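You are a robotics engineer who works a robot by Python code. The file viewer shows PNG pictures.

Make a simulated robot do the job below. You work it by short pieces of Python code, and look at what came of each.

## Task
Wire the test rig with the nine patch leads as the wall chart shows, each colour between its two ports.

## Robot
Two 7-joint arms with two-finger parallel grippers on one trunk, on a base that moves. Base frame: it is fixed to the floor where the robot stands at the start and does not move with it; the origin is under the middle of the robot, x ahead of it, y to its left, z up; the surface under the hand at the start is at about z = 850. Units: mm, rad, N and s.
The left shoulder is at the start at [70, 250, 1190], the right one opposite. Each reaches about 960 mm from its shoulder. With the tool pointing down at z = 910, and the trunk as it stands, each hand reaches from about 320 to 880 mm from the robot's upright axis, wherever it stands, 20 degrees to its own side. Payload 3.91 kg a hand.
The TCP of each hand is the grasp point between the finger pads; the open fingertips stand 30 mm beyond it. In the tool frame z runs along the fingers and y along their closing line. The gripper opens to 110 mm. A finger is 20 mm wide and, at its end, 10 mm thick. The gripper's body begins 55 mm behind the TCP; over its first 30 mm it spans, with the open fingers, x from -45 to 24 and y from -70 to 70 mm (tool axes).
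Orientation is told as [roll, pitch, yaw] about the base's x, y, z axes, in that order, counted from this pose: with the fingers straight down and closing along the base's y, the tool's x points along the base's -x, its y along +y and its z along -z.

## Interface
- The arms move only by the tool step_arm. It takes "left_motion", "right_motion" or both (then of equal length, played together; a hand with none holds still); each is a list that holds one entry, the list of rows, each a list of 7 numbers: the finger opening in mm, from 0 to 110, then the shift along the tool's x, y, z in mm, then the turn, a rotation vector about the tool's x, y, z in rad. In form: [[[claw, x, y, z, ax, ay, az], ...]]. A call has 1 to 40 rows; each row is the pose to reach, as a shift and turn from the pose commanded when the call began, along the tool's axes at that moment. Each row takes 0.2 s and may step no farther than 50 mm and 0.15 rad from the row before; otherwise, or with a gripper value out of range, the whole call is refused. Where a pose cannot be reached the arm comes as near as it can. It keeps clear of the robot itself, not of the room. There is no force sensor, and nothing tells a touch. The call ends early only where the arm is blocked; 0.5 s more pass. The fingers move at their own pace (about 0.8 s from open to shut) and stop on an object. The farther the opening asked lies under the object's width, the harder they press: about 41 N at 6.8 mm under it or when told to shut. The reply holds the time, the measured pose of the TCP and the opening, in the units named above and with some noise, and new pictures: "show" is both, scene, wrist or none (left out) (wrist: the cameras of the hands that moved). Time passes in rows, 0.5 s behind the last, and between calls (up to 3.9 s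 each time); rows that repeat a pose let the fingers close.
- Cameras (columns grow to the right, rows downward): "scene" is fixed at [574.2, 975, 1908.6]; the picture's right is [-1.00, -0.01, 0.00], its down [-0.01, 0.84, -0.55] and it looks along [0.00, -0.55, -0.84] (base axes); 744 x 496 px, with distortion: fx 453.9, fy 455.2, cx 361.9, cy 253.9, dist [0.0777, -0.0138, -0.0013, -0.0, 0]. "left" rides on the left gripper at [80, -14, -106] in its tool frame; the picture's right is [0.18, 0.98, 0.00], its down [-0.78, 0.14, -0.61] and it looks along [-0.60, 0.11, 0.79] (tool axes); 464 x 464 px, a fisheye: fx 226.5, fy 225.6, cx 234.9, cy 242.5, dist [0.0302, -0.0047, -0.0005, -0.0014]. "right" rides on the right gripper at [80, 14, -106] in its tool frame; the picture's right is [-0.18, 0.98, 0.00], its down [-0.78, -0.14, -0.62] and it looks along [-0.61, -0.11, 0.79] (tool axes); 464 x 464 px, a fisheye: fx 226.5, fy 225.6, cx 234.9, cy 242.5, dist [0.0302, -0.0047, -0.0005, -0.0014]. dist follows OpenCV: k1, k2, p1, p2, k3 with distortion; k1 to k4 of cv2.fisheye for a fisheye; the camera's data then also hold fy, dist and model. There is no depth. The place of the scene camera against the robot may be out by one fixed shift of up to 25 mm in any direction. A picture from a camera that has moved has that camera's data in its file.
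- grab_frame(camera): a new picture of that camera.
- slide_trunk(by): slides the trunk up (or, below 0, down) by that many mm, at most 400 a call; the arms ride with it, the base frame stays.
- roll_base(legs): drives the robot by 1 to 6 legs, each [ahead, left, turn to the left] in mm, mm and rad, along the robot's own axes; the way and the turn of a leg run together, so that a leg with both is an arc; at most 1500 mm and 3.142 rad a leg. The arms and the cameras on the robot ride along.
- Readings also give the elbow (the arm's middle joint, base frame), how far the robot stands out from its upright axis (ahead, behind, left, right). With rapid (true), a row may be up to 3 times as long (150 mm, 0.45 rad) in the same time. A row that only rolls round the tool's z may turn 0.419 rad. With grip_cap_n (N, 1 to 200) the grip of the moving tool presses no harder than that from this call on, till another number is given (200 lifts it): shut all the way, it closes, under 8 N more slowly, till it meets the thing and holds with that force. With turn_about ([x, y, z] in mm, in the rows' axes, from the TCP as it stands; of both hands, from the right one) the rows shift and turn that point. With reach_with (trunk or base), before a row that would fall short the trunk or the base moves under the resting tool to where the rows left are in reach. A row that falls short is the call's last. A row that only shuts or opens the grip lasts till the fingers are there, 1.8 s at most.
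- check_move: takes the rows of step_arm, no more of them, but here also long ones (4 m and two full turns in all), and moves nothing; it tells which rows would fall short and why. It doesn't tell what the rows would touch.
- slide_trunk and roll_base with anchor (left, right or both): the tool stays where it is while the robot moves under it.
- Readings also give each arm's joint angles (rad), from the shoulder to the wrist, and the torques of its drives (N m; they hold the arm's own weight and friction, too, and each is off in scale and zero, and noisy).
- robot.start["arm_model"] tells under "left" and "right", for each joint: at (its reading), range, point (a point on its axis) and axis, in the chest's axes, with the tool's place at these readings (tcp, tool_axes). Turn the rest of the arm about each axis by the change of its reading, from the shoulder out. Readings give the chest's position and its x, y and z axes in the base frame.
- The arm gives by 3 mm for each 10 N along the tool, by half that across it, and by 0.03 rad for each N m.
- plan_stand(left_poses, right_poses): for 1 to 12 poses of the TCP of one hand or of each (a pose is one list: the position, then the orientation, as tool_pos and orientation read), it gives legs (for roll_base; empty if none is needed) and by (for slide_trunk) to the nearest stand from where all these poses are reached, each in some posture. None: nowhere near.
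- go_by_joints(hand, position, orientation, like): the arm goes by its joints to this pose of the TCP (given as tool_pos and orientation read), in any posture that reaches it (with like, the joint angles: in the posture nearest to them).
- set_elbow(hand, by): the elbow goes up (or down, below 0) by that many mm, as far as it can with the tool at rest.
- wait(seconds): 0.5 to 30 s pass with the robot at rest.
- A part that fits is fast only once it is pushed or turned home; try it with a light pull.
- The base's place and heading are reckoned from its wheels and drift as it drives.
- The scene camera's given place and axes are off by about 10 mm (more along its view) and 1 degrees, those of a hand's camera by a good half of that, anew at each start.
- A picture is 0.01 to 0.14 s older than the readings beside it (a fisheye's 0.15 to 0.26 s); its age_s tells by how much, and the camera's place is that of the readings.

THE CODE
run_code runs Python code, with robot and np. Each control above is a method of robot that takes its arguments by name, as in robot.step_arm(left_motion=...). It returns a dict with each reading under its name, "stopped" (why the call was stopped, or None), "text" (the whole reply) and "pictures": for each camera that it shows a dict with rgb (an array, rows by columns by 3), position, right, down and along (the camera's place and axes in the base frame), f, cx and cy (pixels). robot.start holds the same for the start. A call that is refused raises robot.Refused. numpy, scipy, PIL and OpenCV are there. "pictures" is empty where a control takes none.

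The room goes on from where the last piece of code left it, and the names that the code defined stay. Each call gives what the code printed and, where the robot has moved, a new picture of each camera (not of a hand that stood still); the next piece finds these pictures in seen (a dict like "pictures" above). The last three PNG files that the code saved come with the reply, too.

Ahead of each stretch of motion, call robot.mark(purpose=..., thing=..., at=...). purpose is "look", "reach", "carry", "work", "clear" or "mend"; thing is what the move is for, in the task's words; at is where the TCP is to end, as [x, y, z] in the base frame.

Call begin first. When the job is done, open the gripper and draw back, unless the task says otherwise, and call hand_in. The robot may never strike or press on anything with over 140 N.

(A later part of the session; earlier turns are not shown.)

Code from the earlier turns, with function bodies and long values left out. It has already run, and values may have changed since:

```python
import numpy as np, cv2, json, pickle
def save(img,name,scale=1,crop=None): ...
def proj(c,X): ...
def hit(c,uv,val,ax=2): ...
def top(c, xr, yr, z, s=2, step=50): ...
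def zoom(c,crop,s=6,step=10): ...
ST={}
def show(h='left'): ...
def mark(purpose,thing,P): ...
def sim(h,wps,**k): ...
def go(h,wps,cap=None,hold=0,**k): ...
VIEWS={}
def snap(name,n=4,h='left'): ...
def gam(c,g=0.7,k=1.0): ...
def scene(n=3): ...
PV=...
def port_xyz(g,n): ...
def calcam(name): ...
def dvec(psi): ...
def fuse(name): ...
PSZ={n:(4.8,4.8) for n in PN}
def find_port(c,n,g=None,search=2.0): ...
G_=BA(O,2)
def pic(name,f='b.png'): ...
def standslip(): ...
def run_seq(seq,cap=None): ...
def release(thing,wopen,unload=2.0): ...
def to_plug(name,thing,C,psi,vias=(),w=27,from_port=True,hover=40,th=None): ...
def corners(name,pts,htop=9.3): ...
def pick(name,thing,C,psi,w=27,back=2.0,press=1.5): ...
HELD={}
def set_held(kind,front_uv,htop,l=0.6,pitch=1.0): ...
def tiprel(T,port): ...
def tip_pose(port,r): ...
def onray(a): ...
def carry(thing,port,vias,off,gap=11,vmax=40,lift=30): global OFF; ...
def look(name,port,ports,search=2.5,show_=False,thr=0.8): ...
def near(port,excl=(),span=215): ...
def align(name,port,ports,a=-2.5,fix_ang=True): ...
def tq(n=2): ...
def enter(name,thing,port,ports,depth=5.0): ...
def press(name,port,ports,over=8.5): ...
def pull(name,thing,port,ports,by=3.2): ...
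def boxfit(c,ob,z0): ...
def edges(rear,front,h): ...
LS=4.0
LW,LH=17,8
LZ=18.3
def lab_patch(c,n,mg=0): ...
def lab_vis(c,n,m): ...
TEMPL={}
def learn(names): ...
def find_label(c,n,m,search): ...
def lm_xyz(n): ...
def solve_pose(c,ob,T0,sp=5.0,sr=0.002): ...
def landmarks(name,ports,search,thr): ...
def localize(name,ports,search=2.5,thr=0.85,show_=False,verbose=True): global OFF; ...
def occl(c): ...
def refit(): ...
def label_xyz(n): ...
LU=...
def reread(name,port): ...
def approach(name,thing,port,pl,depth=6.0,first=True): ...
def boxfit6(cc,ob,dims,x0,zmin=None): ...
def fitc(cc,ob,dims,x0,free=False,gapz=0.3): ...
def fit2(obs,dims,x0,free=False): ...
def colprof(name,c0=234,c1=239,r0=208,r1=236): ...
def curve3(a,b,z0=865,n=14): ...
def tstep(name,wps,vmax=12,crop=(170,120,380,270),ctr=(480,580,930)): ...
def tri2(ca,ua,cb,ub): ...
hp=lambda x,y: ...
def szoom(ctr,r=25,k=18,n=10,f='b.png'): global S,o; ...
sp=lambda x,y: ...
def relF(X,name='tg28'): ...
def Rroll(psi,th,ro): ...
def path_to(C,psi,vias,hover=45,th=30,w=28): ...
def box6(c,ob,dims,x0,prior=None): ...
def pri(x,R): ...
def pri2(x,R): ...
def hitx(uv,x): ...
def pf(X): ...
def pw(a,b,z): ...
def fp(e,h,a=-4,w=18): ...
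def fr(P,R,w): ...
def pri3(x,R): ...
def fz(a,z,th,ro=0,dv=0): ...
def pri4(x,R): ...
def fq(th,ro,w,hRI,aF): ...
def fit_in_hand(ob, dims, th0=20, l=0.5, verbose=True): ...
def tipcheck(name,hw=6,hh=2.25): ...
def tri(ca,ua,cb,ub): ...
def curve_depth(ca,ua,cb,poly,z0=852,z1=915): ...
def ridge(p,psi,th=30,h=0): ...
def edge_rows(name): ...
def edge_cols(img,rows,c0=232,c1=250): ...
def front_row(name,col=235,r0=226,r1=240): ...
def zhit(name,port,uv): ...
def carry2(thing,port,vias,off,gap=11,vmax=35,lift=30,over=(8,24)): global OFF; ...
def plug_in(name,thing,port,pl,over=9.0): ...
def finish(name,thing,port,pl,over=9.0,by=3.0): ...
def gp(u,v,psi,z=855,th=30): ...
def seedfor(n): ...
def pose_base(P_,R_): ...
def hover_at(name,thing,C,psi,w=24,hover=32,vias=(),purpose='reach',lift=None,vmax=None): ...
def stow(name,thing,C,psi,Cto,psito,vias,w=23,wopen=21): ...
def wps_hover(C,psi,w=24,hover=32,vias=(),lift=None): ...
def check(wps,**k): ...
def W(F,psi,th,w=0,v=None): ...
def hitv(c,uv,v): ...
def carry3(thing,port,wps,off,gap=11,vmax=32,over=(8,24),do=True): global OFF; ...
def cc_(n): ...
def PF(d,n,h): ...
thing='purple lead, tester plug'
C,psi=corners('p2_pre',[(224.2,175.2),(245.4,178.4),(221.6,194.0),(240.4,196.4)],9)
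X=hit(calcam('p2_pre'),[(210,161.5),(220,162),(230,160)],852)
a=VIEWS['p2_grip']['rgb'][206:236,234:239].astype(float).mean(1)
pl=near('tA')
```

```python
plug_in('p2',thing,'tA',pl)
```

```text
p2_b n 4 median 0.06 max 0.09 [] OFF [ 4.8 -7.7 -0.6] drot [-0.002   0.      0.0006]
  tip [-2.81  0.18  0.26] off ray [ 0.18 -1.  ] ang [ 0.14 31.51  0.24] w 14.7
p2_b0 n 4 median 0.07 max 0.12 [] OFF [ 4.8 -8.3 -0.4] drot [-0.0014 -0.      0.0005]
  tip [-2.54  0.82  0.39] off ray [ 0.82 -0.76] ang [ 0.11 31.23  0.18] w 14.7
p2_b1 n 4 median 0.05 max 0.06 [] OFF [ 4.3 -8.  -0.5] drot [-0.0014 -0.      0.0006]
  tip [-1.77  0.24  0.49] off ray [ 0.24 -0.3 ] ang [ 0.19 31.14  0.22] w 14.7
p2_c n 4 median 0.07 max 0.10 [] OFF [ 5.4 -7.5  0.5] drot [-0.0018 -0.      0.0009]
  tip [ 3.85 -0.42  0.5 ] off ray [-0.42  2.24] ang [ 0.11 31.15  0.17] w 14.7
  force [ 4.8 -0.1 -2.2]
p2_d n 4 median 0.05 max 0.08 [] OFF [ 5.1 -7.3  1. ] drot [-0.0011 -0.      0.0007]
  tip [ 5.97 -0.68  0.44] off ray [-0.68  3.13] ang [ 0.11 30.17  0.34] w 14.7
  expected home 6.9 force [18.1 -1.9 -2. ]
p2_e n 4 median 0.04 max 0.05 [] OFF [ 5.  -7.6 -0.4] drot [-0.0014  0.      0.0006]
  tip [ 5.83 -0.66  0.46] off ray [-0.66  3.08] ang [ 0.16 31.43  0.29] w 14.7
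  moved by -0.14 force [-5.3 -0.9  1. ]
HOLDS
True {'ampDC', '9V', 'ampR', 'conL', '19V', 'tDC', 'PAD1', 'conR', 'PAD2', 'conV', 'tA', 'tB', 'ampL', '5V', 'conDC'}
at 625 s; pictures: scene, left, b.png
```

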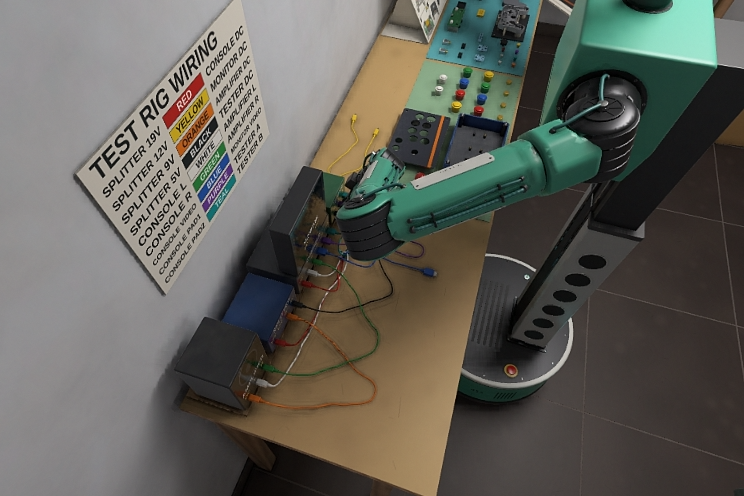

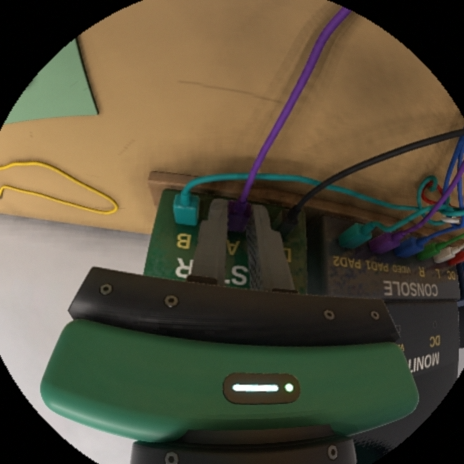

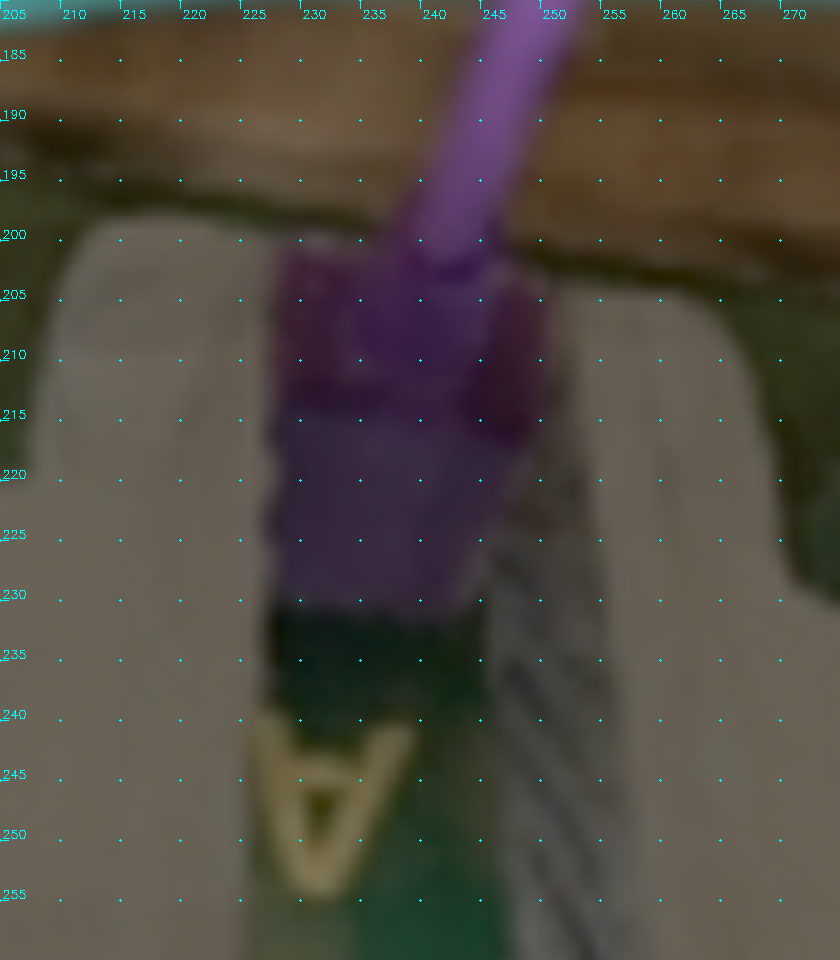

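```python
print(zhit('p2_e','tA',(235,230.8)))
print(hit(calcam('p1_mid'),[(264,4),(274,15)],857).round(1), hit(calcam('p1_mid'),[(202,18),(214,26)],857).round(1))
print({k:G_[k] for k in ('u0','k','umon','zmon','z0')},G_['pv']['monDC'],G_['pv']['monV'],LU,LZ,PSZ['monDC'],PSZ['monV'])
cands=[]
for n in G_['T']:
    if n not in VIEWS or 'ob' not in VIEWS[n]: continue
    c=calcam(n); m=occl(c)
    for p_ in ('monDC','monV'):
        uv=proj(c,[port_xyz(G_,p_)])[0]; i=uv.round().astype(int)
        if (i>4).all() and (i<459).all() and not m[i[1]-4:i[1]+5,i[0]-4:i[0]+5].any(): cands.append((n,p_,uv.round(1).tolist(),c['position'].round(0).tolist()))
for c_ in cands: print(c_)
```

```text
[0.   1.1  4.72]
[[571.7 -40.6 857. ]
 [571.1 -16.  857. ]] [[662.6 -83.1 857. ]
 [659.1 -58.7 857. ]]
{'u0': np.float64(581.7197268504808), 'k': np.float64(-0.008024072196890138), 'umon': np.float64(1.7443236163091396), 'zmon': np.float64(962.2128904458842), 'z0': np.float64(885.2007585831725)} 538.5996330215415 466.5605487726174 -0.3 18.3 (4.8, 4.8) (10.5, 5.3)
('red2_b', 'monV', [62.8, 296.9], [419.0, 576.0, 962.0])
('red2_c', 'monV', [59.1, 295.8], [424.0, 575.0, 962.0])
('red2_d', 'monV', [56.3, 295.3], [428.0, 575.0, 964.0])
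('red2_e', 'monV', [57.6, 295.6], [427.0, 575.0, 961.0])
('tg1', 'monDC', [32.6, 218.3], [400.0, 575.0, 1017.0])
('t0_c', 'monDC', [421.2, 323.2], [410.0, 294.0, 967.0])
('t0_d', 'monDC', [438.5, 321.5], [414.0, 259.0, 969.0])
('t0B_b', 'monDC', [444.3, 325.3], [422.0, 259.0, 963.0])
('t0B_b', 'monV', [410.5, 329.8], [422.0, 259.0, 963.0])
('t0B_c', 'monDC', [448.2, 324.7], [429.0, 259.0, 964.0])
('t0B_c', 'monV', [415.0, 329.5], [429.0, 259.0, 964.0])
('t0B_d', 'monDC', [451.8, 323.6], [434.0, 258.0, 965.0])
('t0B_d', 'monV', [419.2, 328.5], [434.0, 258.0, 965.0])
('t0B_e', 'monDC', [450.8, 324.4], [433.0, 258.0, 962.0])
('t0B_e', 'monV', [418.0, 329.2], [433.0, 258.0, 962.0])
('o2_a', 'monDC', [46.6, 288.3], [406.0, 674.0, 965.0])
('o2_b', 'monDC', [39.6, 290.8], [417.0, 673.0, 962.0])
('o2_c', 'monDC', [36.5, 290.1], [421.0, 673.0, 962.0])
('o2_d', 'monDC', [32.3, 288.6], [427.0, 673.0, 964.0])
('o2_e', 'monDC', [33.4, 288.9], [425.0, 673.0, 961.0])
('k1_a', 'monV', [27.1, 276.9], [408.0, 629.0, 970.0])
('k1_b', 'monV', [13.9, 282.5], [416.0, 638.0, 961.0])
('k1_b0', 'monV', [13.7, 281.8], [416.0, 639.0, 962.0])
('k1_c', 'monV', [10.3, 280.5], [422.0, 639.0, 963.0])
('k1_d', 'monV', [5.9, 278.6], [428.0, 639.0, 965.0])
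('k1_e', 'monV', [6.6, 279.8], [426.0, 638.0, 961.0])
('k2_c', 'monDC', [410.9, 328.0], [423.0, 330.0, 962.0])
('k2_d', 'monDC', [415.8, 327.5], [430.0, 330.0, 963.0])
('k2_e', 'monDC', [414.6, 327.5], [428.0, 330.0, 960.0])
('p2_a', 'monDC', [422.7, 323.8], [412.0, 293.0, 962.0])
('p2_b', 'monDC', [426.7, 325.5], [419.0, 294.0, 960.0])
('p2_b0', 'monDC', [426.9, 325.6], [419.0, 295.0, 960.0])
('p2_b1', 'monDC', [427.6, 325.3], [420.0, 294.0, 961.0])
('p2_c', 'monDC', [432.0, 324.9], [426.0, 294.0, 961.0])
('p2_d', 'monDC', [434.5, 323.9], [429.0, 293.0, 963.0])
('p2_e', 'monDC', [433.1, 324.4], [428.0, 293.0, 960.0])
at 625 s; pictures: none, as the robot has not moved
```

```python
from scipy.optimize import least_squares
def mon_obs(p_,names):
    ob=[]
    for n in names:
        c=calcam(n); uv,sc=find_port(c,p_,search=3)
        if uv is not None and sc>0.75: ob.append((n,c,uv,sc))
    return ob
MON={}
for p_ in ('monDC','monV'):
    ob=mon_obs(p_,[c_[0] for c_ in cands if c_[1]==p_])
    f=lambda X: np.concatenate([proj(c,[X])[0]-uv for n,c,uv,sc in ob])
    s_=least_squares(f,port_xyz(G_,p_),loss='soft_l1',f_scale=0.2); MON[p_]=s_.x
    print(p_,'model',port_xyz(G_,p_).round(2),'fit',s_.x.round(2))
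    for (n,c,uv,sc),e in zip(ob,s_.fun.reshape(-1,2)): print('   ',n,round(sc,2),e.round(2),(proj(c,[port_xyz(G_,p_)])[0]-uv).round(2))
for p_ in ('monDC','monV'):
    ob=[]
    for n in G_['T']:
        if n not in VIEWS or 'ob' not in VIEWS[n]: continue
        c=calcam(n)
        if abs(c['position'][1]-PV[p_])>260: continue
        uv,sc=find_label(c,p_,occl(c),4)
        if uv is not None and sc>0.8: ob.append((n,c,uv,sc))
    print('#'+p_,TEMPL.get(p_,{}).get('src'),len(ob))
    if len(ob)>2:
        f=lambda X: np.concatenate([proj(c,[X])[0]-uv for n,c,uv,sc in ob])
        s_=least_squares(f,label_xyz(p_),loss='soft_l1',f_scale=0.2); print(' model',label_xyz(p_).round(2),'fit',s_.x.round(2),np.abs(s_.fun).max().round(2),[o_[0] for o_ in ob])
```

```text
monDC model [583.96 538.6  962.21] fit [582.2  538.86 962.4 ]
    tg1 0.96 [ 0.09 -0.24] [0.02 0.2 ]
    t0_c 0.81 [-0.09 -0.02] [-1.37 -0.01]
    t0_d 0.77 [0.16 0.02] [-1.06  0.08]
    t0B_b 0.86 [ 0.12 -0.07] [-1.13 -0.02]
    t0B_c 0.97 [-0.03 -0.06] [-1.29  0.01]
    o2_a 0.89 [ 0.   -0.06] [0.94 0.03]
    o2_b 0.97 [ 0.02 -0.13] [ 1.05 -0.04]
    o2_c 0.96 [ 0.03 -0.01] [1.1  0.08]
    o2_d 0.92 [ 0.03 -0.09] [1.15 0.04]
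    o2_e 0.9 [ 0.04 -0.09] [1.15 0.  ]
    k2_c 0.94 [0.12 0.01] [-1.31 -0.02]
    k2_d 0.93 [ 0.11 -0.05] [-1.36 -0.05]
    k2_e 0.97 [-0.    0.03] [-1.46 -0.02]
    p2_a 0.94 [0.01 0.2 ] [-1.28  0.18]
    p2_b 0.97 [-0.05  0.23] [-1.37  0.21]
    p2_b0 0.87 [-0.14  0.28] [-1.46  0.27]
    p2_b1 0.94 [-0.1  0.2] [-1.42  0.2 ]
    p2_c 0.92 [-0.16  0.19] [-1.51  0.19]
    p2_d 0.9 [0.11 0.07] [-1.25  0.11]
    p2_e 0.87 [-0.04  0.08] [-1.4   0.07]
monV model [584.53 466.56 962.21] fit [582.87 466.81 962.49]
    red2_c 0.95 [-0.06 -0.03] [ 0.9  -0.14]
    red2_d 0.93 [-0.01  0.09] [0.98 0.02]
    red2_e 0.94 [-0.02  0.1 ] [ 0.96 -0.02]
    t0B_b 0.91 [0.07 0.03] [-1.29 -0.08]
    t0B_c 0.98 [-0.04  0.07] [-1.44 -0.02]
    t0B_d 0.94 [ 0.07 -0.02] [-1.35 -0.08]
    t0B_e 0.95 [-0.06  0.05] [-1.48 -0.05]
    k1_a 0.96 [-0.03 -0.05] [0.94 0.02]
    k1_b 0.9 [ 0.05 -0.08] [ 1.11 -0.04]
    k1_b0 0.94 [ 0.08 -0.08] [ 1.13 -0.03]
    k1_c 0.92 [ 0.08 -0.11] [ 1.17 -0.04]
#monDC v1 14
 model [584.26 538.6  980.51] fit [582.49 538.9  980.75] 0.25 ['tg1', 't0_c', 'o2_a', 'o2_b', 'o2_c', 'o2_d', 'o2_e', 'p2_a', 'p2_b', 'p2_b0', 'p2_b1', 'p2_c', 'p2_d', 'p2_e']
#monV red1_pre 1
at 625 s; pictures: none, as the robot has not moved
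```

```python
G_['umon']=0.03; G_['zmon']=962.45; G_['pv']['monDC']=538.84; G_['pv']['monV']=466.82
try: PV['monDC']=538.84; PV['monV']=466.82
except Exception as e: print(e)
TEMPL.pop('monV'); 
c=calcam('k1_a'); m=occl(c); print(lab_vis(c,'monV',m))
X=label_xyz('monV'); p=proj(c,[X,X+[0,1,0],X+[0,0,1]]); hw=15.5; k=int((LW-hw)*LS); t=lab_patch(c,'monV')
TEMPL['monV']=dict(res=min(np.linalg.norm(p[1]-p[0]),np.linalg.norm(p[2]-p[0])),img=t[:,k:t.shape[1]-k].copy(),src='k1_a',k=k)
for n in ['red2_c','red2_e','k1_b','k1_c','t0B_c','t0B_e']:
    c=calcam(n); uv,sc=find_label(c,'monV',np.zeros((464,464),np.uint8),3)
    print(n,sc,None if uv is None else (proj(c,[label_xyz('monV')])[0]-uv).round(2))
release(thing,24)
thing='yellow lead, splitter plug'
to_plug('y1',thing,(572,-28),-90,vias=[((530,220,950),-25),((555,70,935),-70)],w=23,hover=32)
save(zoom(gam(VIEWS['y1_pre'],0.6),(180,110,300,230),9,10),'b.png')
```

```text
(True, 15.5)
red2_c 0.9191091656684875 [-0.05 -0.11]
red2_e 0.9338802099227905 [0.02 0.08]
k1_b 0 None
k1_c 0 None
t0B_c 0.9756998419761658 [-0.13  0.09]
t0B_e 0.9749869704246521 [-0.29  0.08]
sim rows 18 q end [ 1.06  0.06 -1.55  1.17  1.35 -0.9  -0.51] min margin 0.46 err 0.0
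left t 630.3 P [570.3 -11.6 911.3] G [570.4 -26.4 885.3] psi,th,roll [-89.73  29.74  -0.  ] w 23.5 q [ 1.33 -0.   -2.    1.18  1.76 -0.6  -0.48] el [ 453.  393. 1250.] chest z 1352.0
at 631 s; pictures: scene, left, b.png
```

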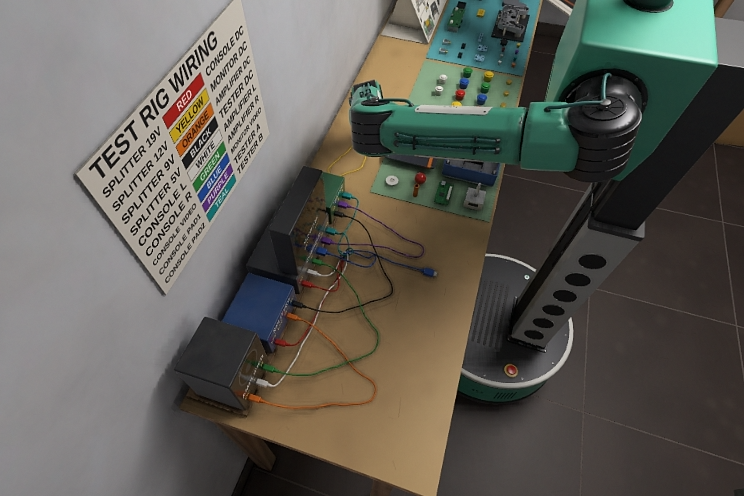

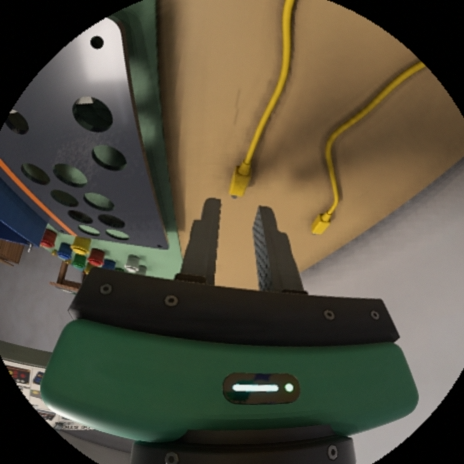

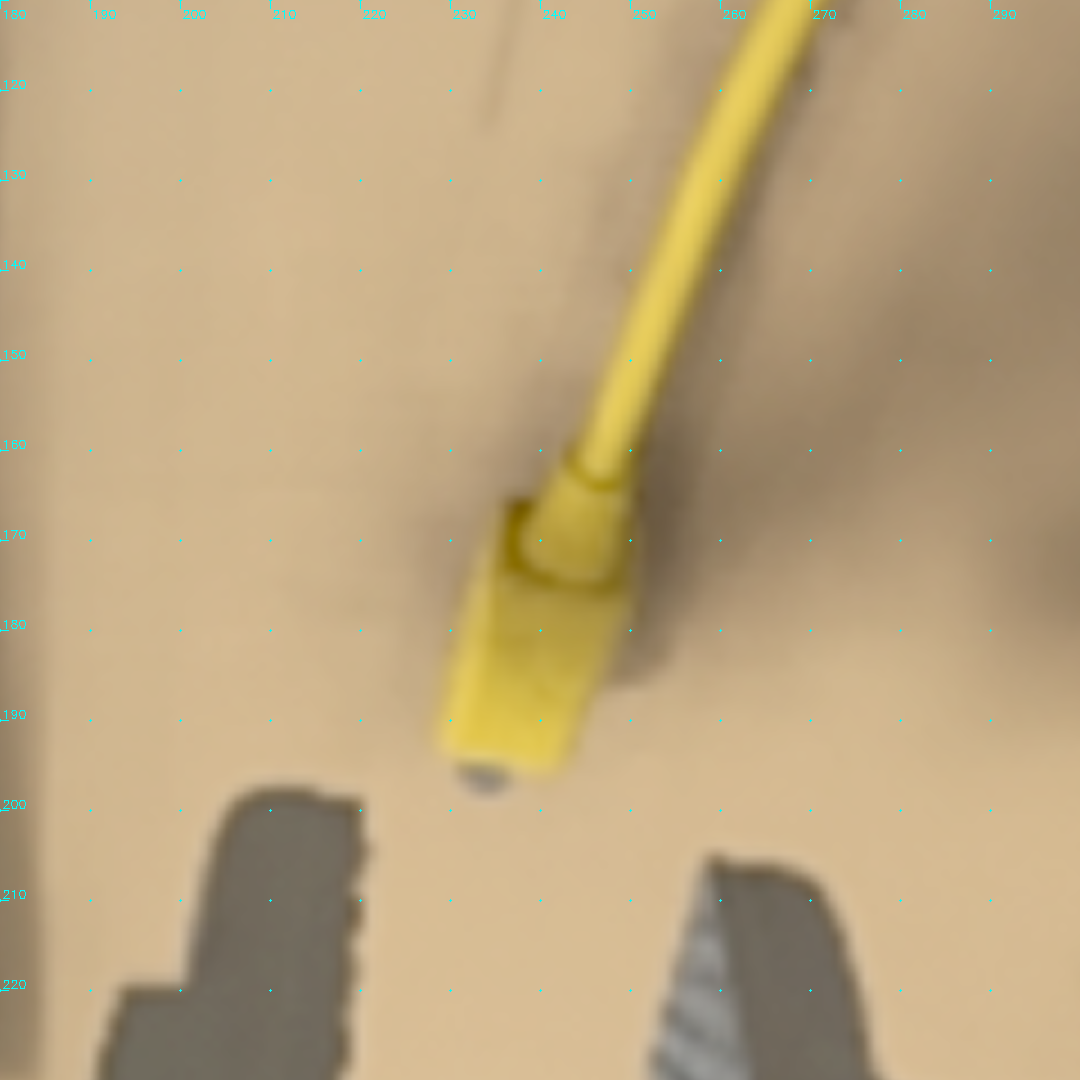

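```python
C,psi=corners('y1_pre',[(234.6,173.6),(250.2,176.8),(228.8,193.6),(242.2,196.2)],9.3)
pick('y1',thing,C,psi,w=23)
a=VIEWS['y1_grip']['rgb'][206:238,235:239].astype(float).mean(1); print((a[:,1]-a[:,2]).round(0),a[:,1].round(0),a[:,2].round(0),sep='\n')
```

```text
C [570.6 -28.6 859.3] psi -91.4 L 25.8 W 11.3 11.0
left t 632.1 P [570.2 -10.5 880.9] G [569.9 -25.5 854.9] psi,th,roll [-91.62  29.91   0.2 ] w 23.7 q [ 1.26 -0.02 -1.98  1.1   1.76 -0.61 -0.59] el [ 443.  384. 1221.] chest z 1352.0
F cmd [570.64 -26.55 853.5 ] F meas [570.57 -26.15 854.23] [-91.52  29.91   0.2 ] [21.28 -1.65  7.11  0.53  0.    0.34  0.16]
grip [569.95 -26.46 855.  ] [-91.61  29.91   0.01] w 11.1
[ 57.  56.  55.  54.  50.  46.  43.  48.  57.  64.  69.  71.  72.  72.  74.  82.  95. 111. 126. 134. 138. 138. 133. 120.  98.  72.  56.  51.  50.  50.  50.
  50.]
[ 64.  63.  62.  62.  60.  52.  43.  48.  65.  80.  88.  90.  91.  92.  94.  98. 116. 143. 164. 172. 174. 174. 175. 175. 171. 156. 151. 152. 152. 153. 153.
 154.]
[  7.   7.   7.   8.   9.   6.   0.   0.   8.  16.  19.  20.  20.  20.  19.  16.  21.  32.  39.  38.  36.  37.  42.  55.  74.  84.  96. 101. 102. 103. 104.
 104.]
at 633 s; pictures: scene, left, a.png
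```

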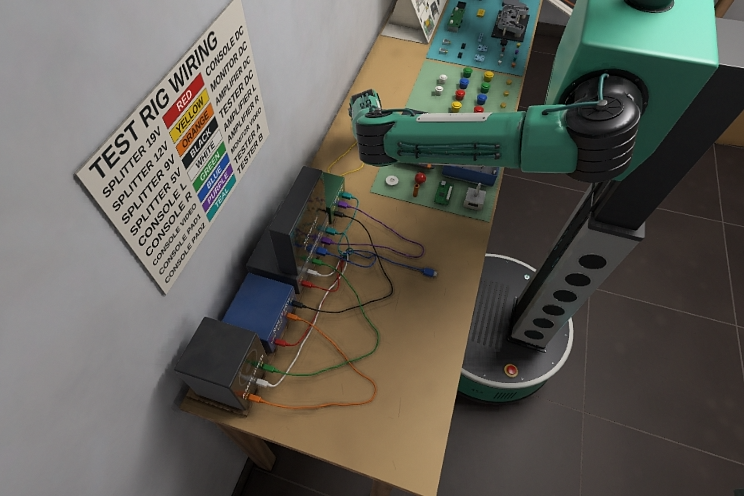

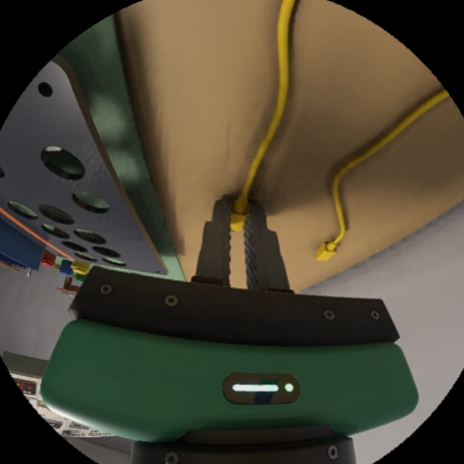

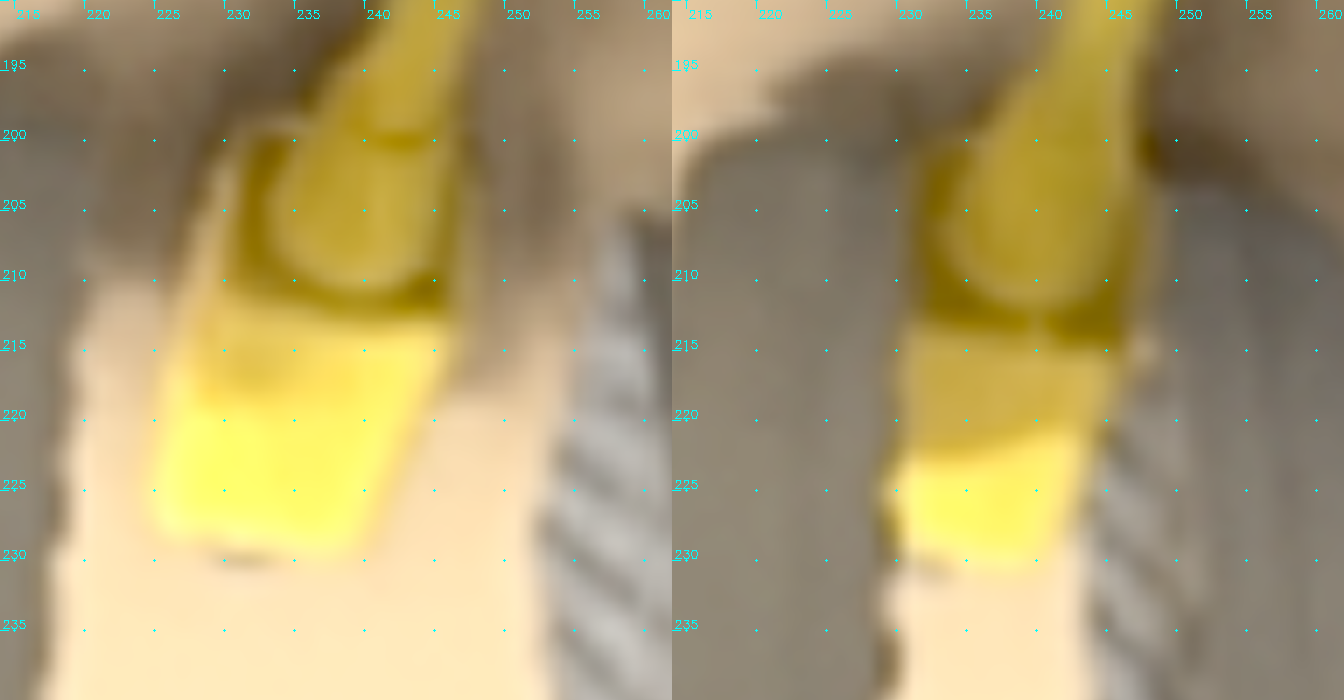

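```python
set_held('DC',(236,230.2),3.4,pitch=1)
fuse('y1_grip'); s=ST['left']
wl=[(s['P']+[0,0,25],s['R'],0,20),W((590,35,990),-65,31),W((620,105,1130),-38,38),W((648,80,1270),-18,48),W((650,25,1400),-5,60),W((645,20,1470),0,64,0,20),W((630,50,1510),0,64,0,20),
    W((560,190,1515),0,60),W((440,340,1515),0,52),W((370,560,1510),0,48),W((360,590,1480),0,47,0,20)]
wc=[W((358,592,1420),0,45,0,18),W((360,600,1380),0,43,0,18),W((385,710,1280),0,37),W((450,742,1100),0,33),W((508,732,970),0,31)]
sim('left',wl,vmax=32); check(wl,vmax=32); carry3(thing,'12V',wl+wc,(4.3,3.5,-0.5),gap=11,do=False)
```

```text
shoulder a 17.9 tip [26.59  0.6  -1.55] slope 0.47
sim rows 48 q end [ 2.17  1.61 -1.07  2.3   1.77 -1.78  0.72] min margin 0.19 err 0.0
48 rows; every row is in reach
40 every row is in reach
sim rows 73 q end [ 0.89  1.4  -1.55  1.66  0.97 -0.46  0.67] min margin 0.08 err 0.0
73 rows; every row is in reach
40 every row is in reach
at 633 s; pictures: scene
```

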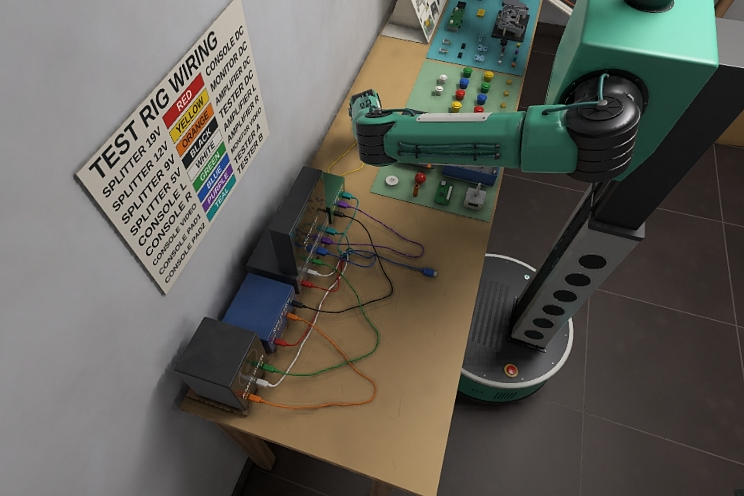

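```python
mark('carry',thing,tip_pose('12V',[HELD['Lt'],0,0])[0]); go('left',wl,vmax=32); show()
S=scene(1); save(zoom(gam(S),(320,220,480,380),5,20),'a.png')
```

```text
left t 643.8 P [ 338.7  591.1 1499. ] G [ 360.7  590.9 1478.6] psi,th,roll [-0.31 47.04 -0.23] w 10.6 q [ 2.54  1.6  -1.42  2.29  1.77 -1.8   0.72] el [  72.  816. 1357.] chest z 1351.0
at 644 s; pictures: scene, left, a.png
```

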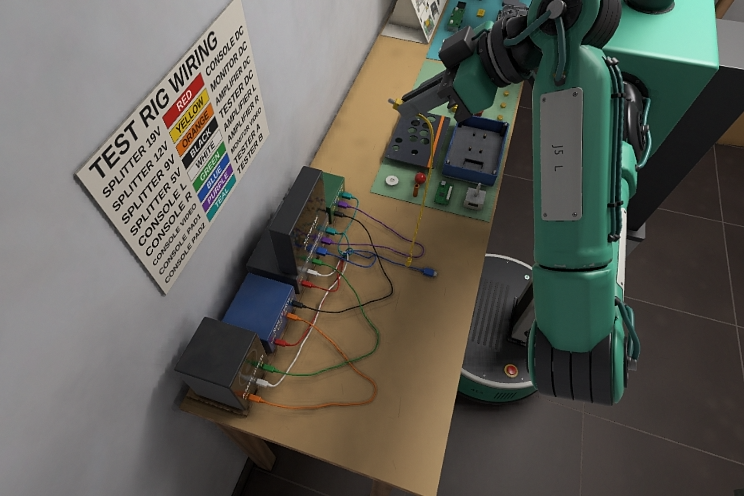

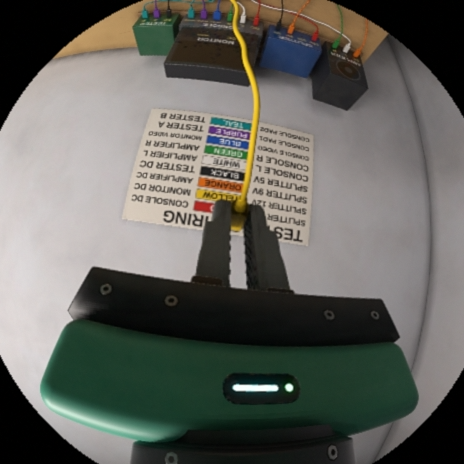

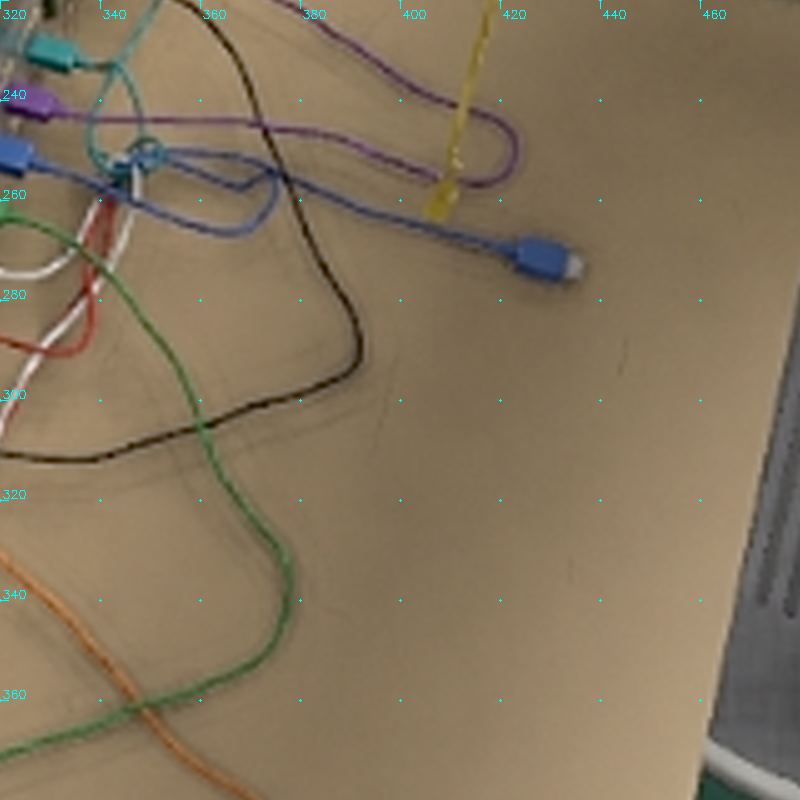

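```python
S=scene(1); save(zoom(gam(S),(320,220,480,380),5,20),'a.png')
c=snap('y1_hang',4); a=VIEWS['y1_hang']['rgb'][206:238,235:239].astype(float).mean(1); print((a[:,1]-a[:,2]).round(0))
save(zoom(gam(c,0.6),(130,0,390,120),5,20),'b.png')
```

```text
[ 71.  66.  61.  55.  48.  38.  28.  24.  24.  24.  24.  25.  26.  29.  32.  35.  39.  43.  50.  60.  75.  93. 103.  96.  70.  39.  19.  12.   9.   5.   2.
   1.]
at 649 s; pictures: a.png, b.png
```

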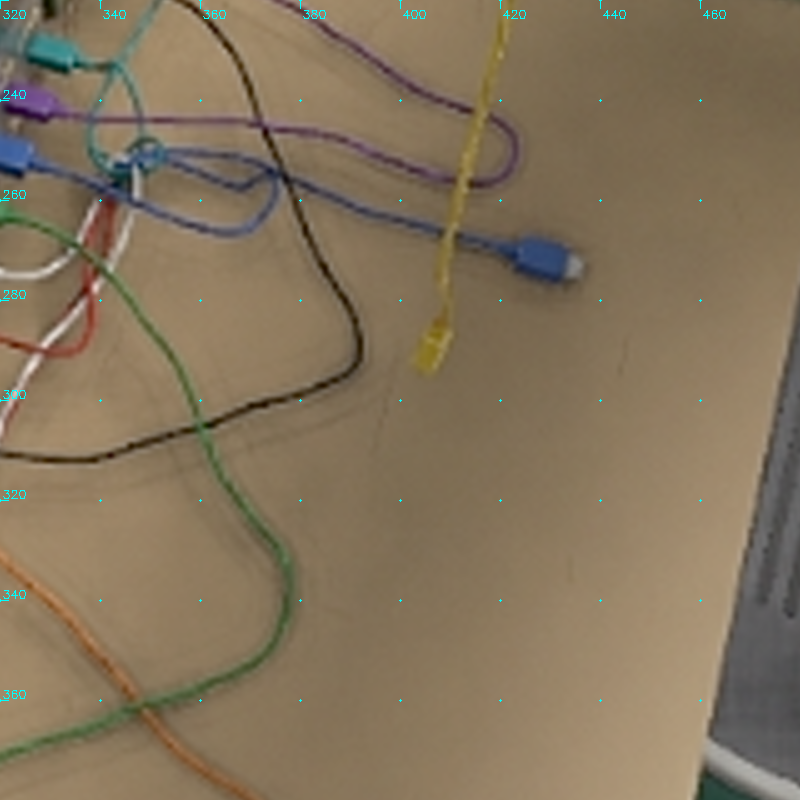

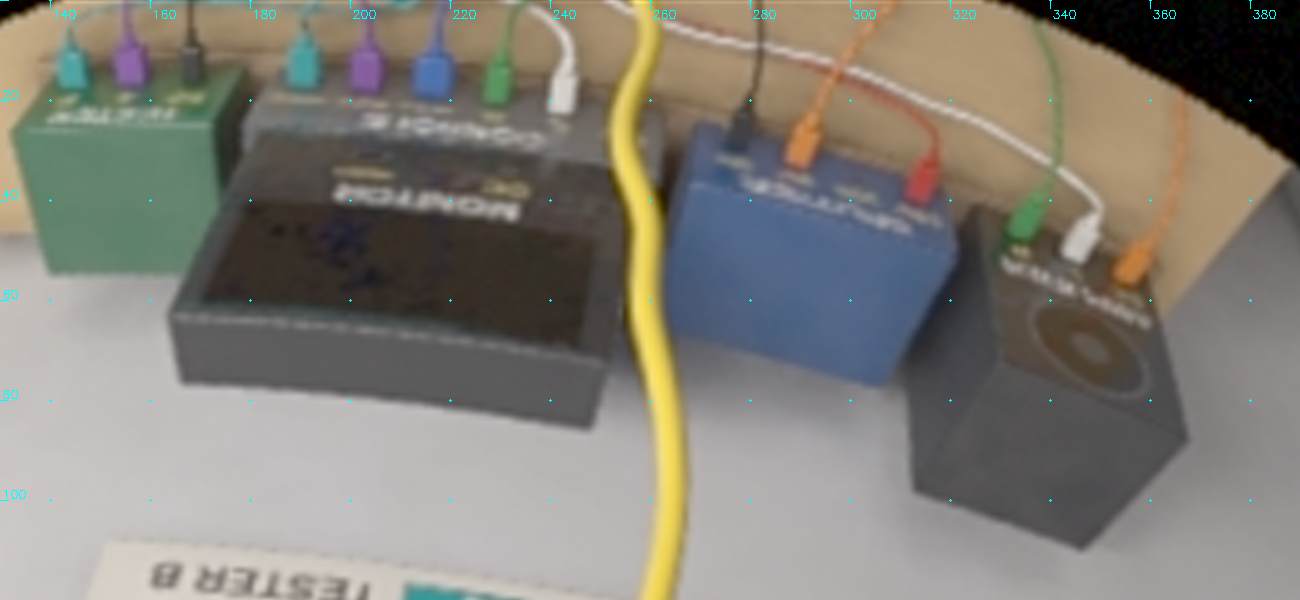

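```python
print(hitv(S,(405,296),590))
wc=[W((358,595,1420),0,45,0,18),W((360,603,1375),0,43,0,18),W((385,710,1275),0,37),W((450,742,1100),0,33),W((508,732,970),0,31)]
carry3(thing,'12V',wc,(4.3,3.5,-0.5),gap=11)
pl=near('12V'); print(pl)
r=look('y1_a','12V',pl,5,True); pic('y1_a')
```

```text
[310.47056558 590.         966.35653819]
sim rows 28 q end [ 0.9   1.4  -1.55  1.67  0.97 -0.47  0.67] min margin 0.08 err 0.0
left t 655.1 P [525.1 725.3 917.3] G [540.5 725.6 891.6] psi,th,roll [ 0.49 31.05  0.34] w 10.6 q [ 1.42  1.38 -2.15  1.68  0.9  -0.39  0.83] el [ 160.  805. 1328.] chest z 1351.0
[]
y1_a n 7 median 0.05 max 0.12 [] OFF [ 3.9  4.8 -0.4] drot [0.0002 0.     0.0022]
  tip [-10.     4.15   4.65] off ray [ 4.15 -0.01] ang [ 0.16 31.11  0.4 ] w 10.6
at 656 s; pictures: scene, left, ports.png, b.png
```

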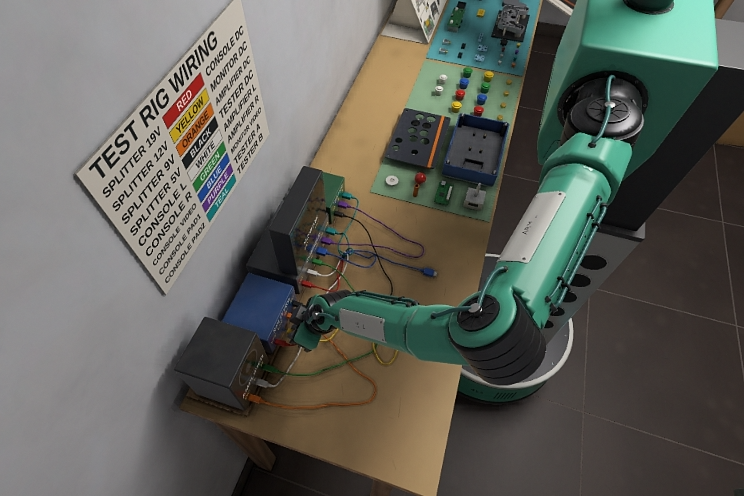

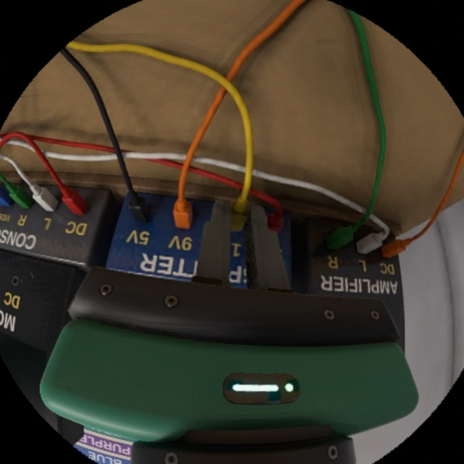

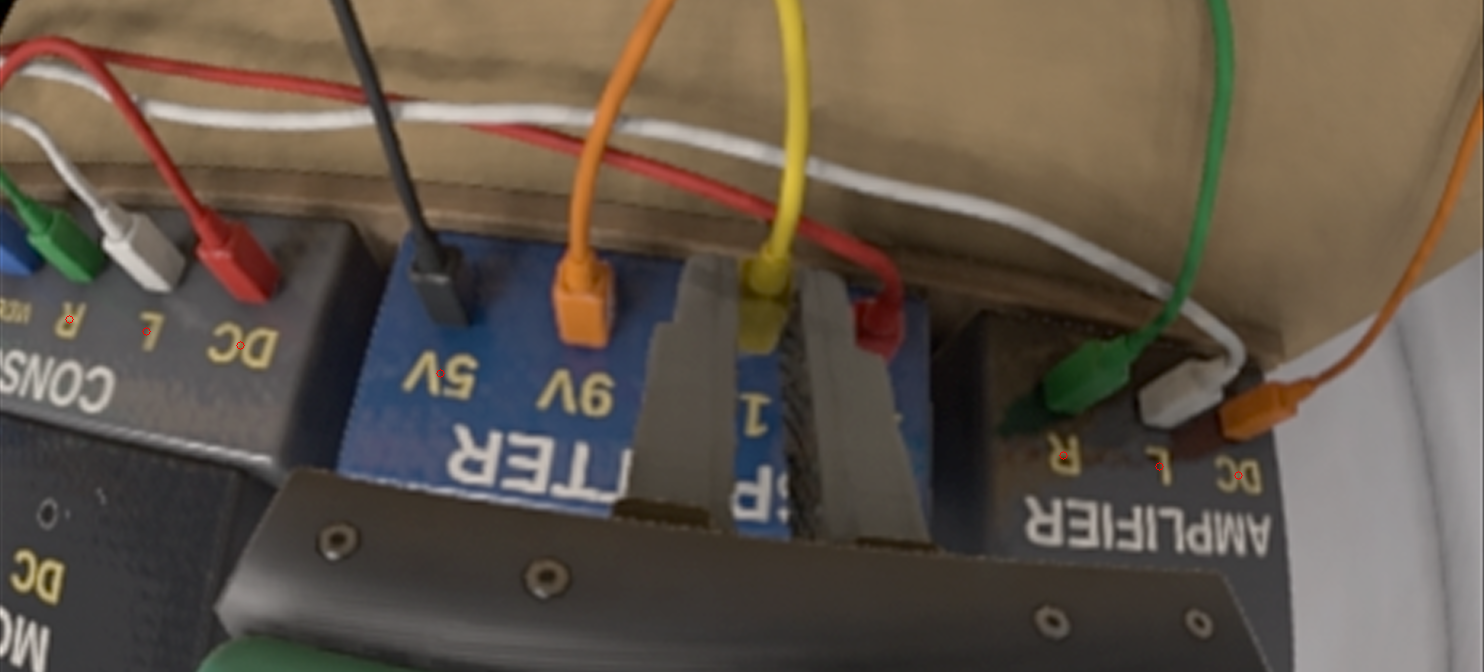

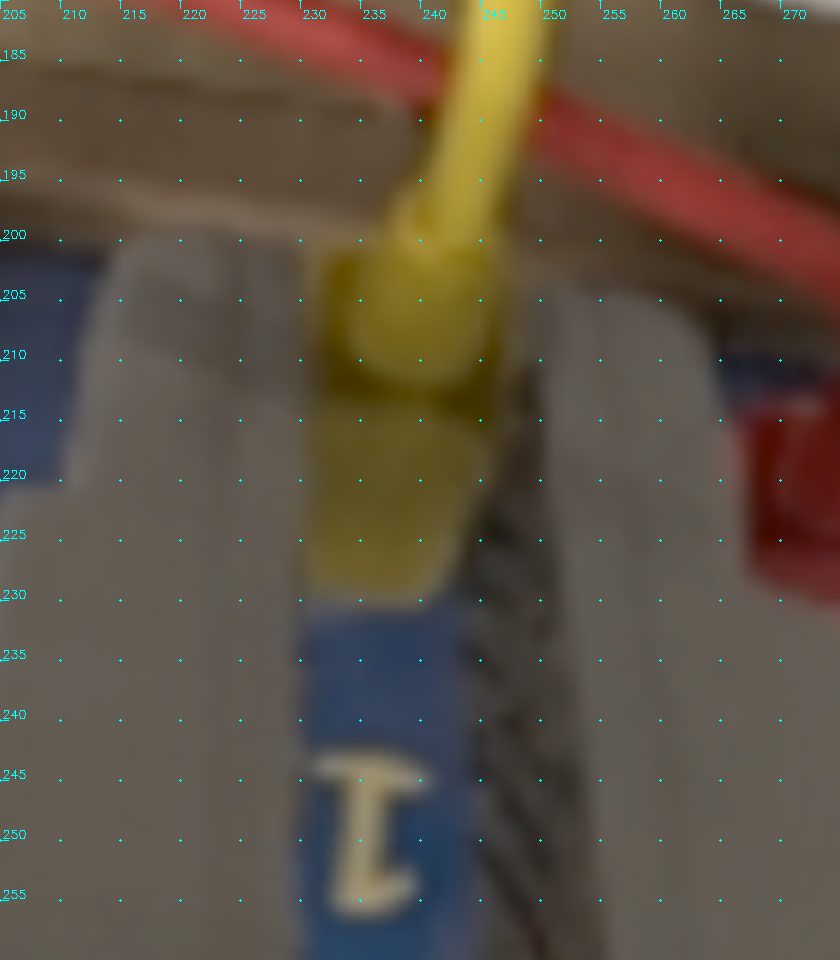

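```python
plug_in('y1',thing,'12V',pl)
```

```text
y1_b n 7 median 0.06 max 0.14 [] OFF [4.3 4.1 0.2] drot [ 0.0013 -0.      0.0012]
  tip [-2.02 -0.74  1.53] off ray [-0.74  0.59] ang [ 0.15 31.11  0.39] w 10.6
y1_c n 7 median 0.06 max 0.10 [] OFF [ 4.5  3.7 -0.4] drot [-0.001   0.      0.0022]
  tip [2.73 0.04 0.31] off ray [0.04 1.58] ang [ 0.14 30.97  0.41] w 10.6
  force [ 6.2  0.9 -1.8]
y1_d n 7 median 0.06 max 0.10 [] OFF [ 4.6  4.5 -0.5] drot [-0.0007 -0.      0.0014]
  tip [8.34 0.07 0.32] off ray [0.07 4.2 ] ang [ 0.28 30.46  0.2 ] w 10.6
  expected home 8.0 force [17.3  1.7 -1.9]
y1_e n 7 median 0.07 max 0.12 [] OFF [ 5.1  4.2 -1. ] drot [-0.0011 -0.      0.0014]
  tip [8.25 0.07 0.43] off ray [0.07 4.27] ang [ 0.19 31.45  0.19] w 10.6
  moved by -0.09 force [-5.6 -0.7  3.5]
HOLDS
True {'ampDC', '9V', 'ampR', 'conL', '12V', '19V', 'tDC', 'PAD1', 'conR', 'PAD2', 'conV', 'tA', 'tB', 'ampL', '5V', 'conDC'}
at 662 s; pictures: scene, left, b.png
```

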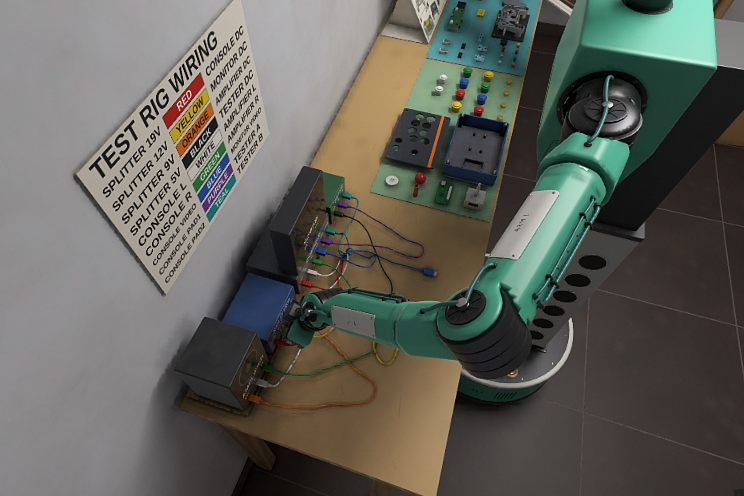

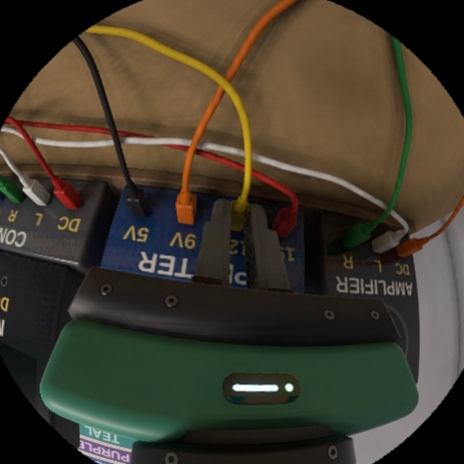

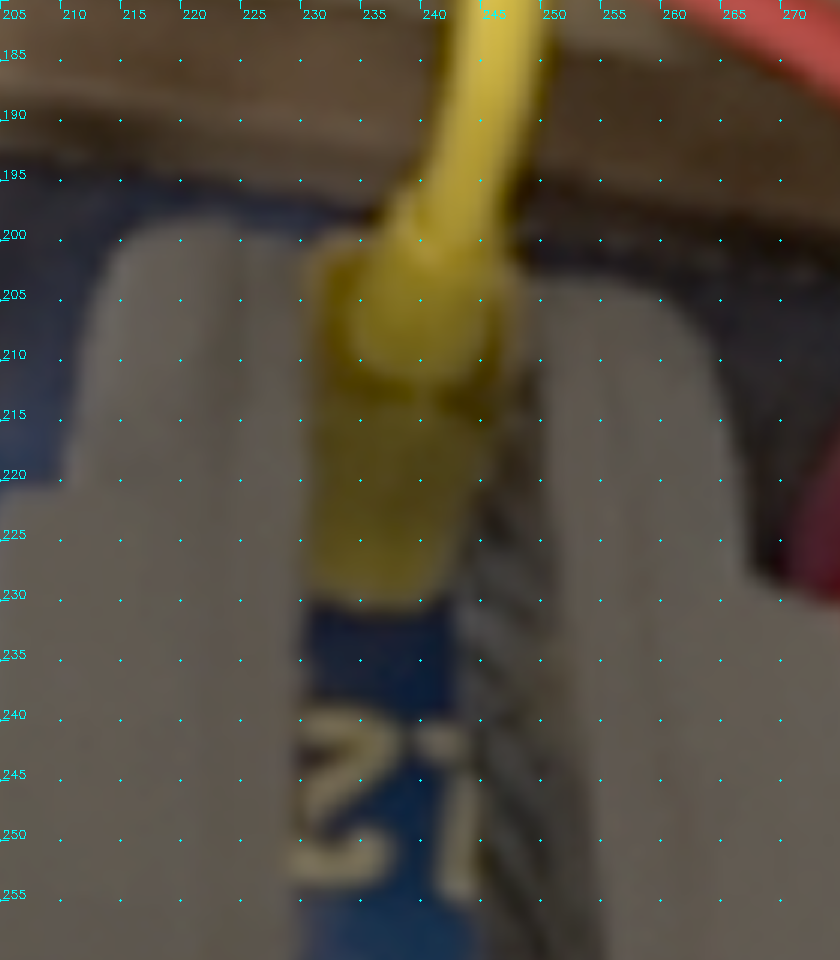

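```python
print(zhit('y1_e','12V',(235,230.4)))
S=scene(8); save(top(gam(S),(180,620),(400,900),852,2.4,50),'a.png')
```

```text
[0.   1.6  5.19]
at 662 s; pictures: a.png
```

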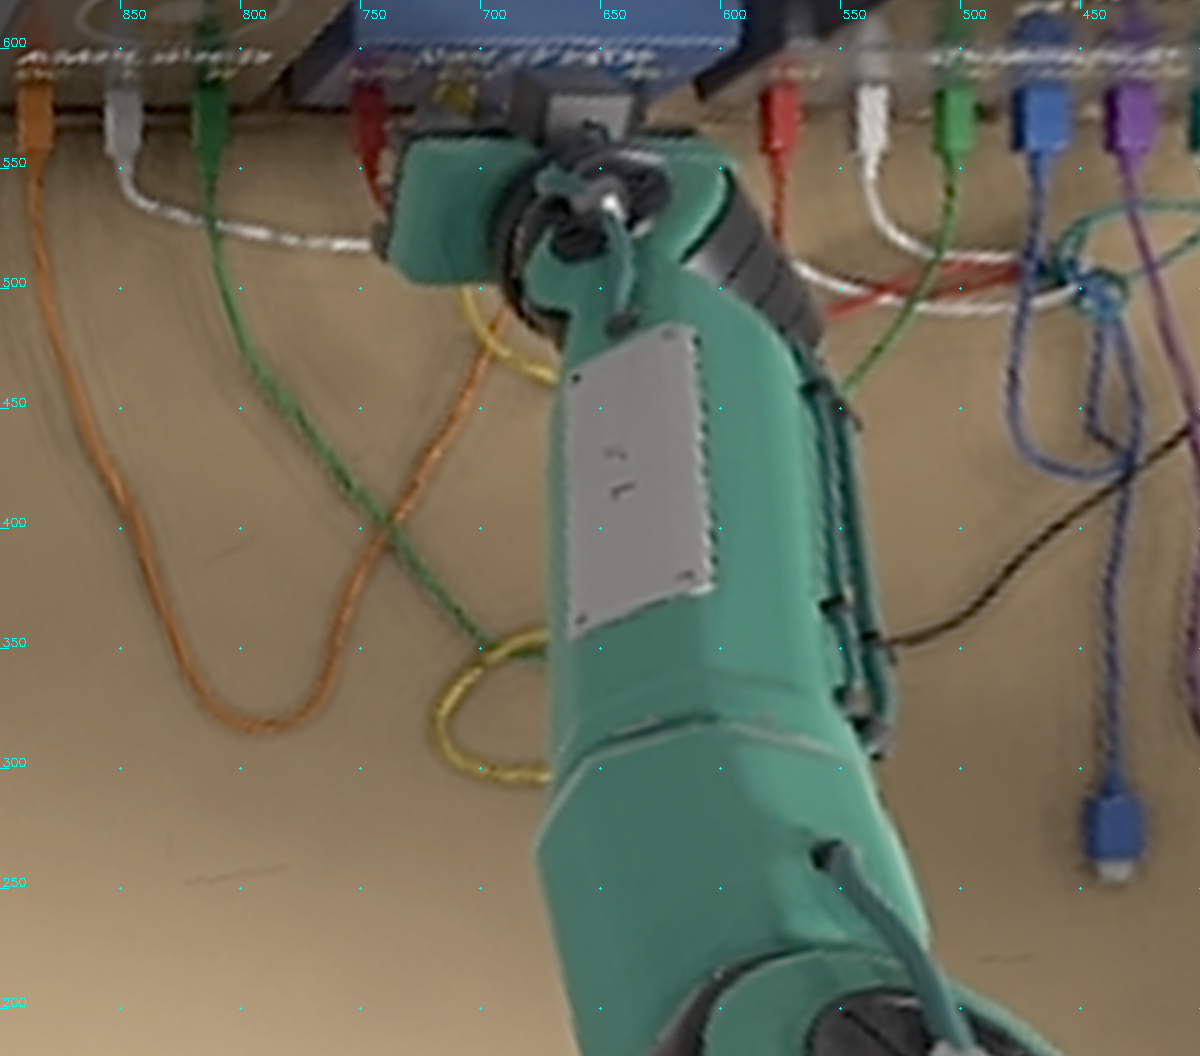

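```python
release(thing,21)
thing='yellow lead, monitor plug'
to_plug('y2',thing,(300,600),-88,vias=[((440,700,960),-30),((335,640,950),-72)],w=23,hover=50)
save(zoom(gam(VIEWS['y2_pre'],0.6),(170,80,310,220),8,10),'b.png')
```

```text
sim rows 18 q end [ 0.78  1.66 -1.63  1.98  2.01 -0.66 -1.66] min margin 0.51 err 0.0
left t 667.5 P [300.1 613.5 933.9] G [300.7 598.5 907.9] psi,th,roll [-87.58  29.91  -0.05] w 22.6 q [ 1.42  1.68 -2.21  2.    1.92 -0.72 -1.59] el [  43.  819. 1347.] chest z 1354.0
at 668 s; pictures: scene, left, b.png
```

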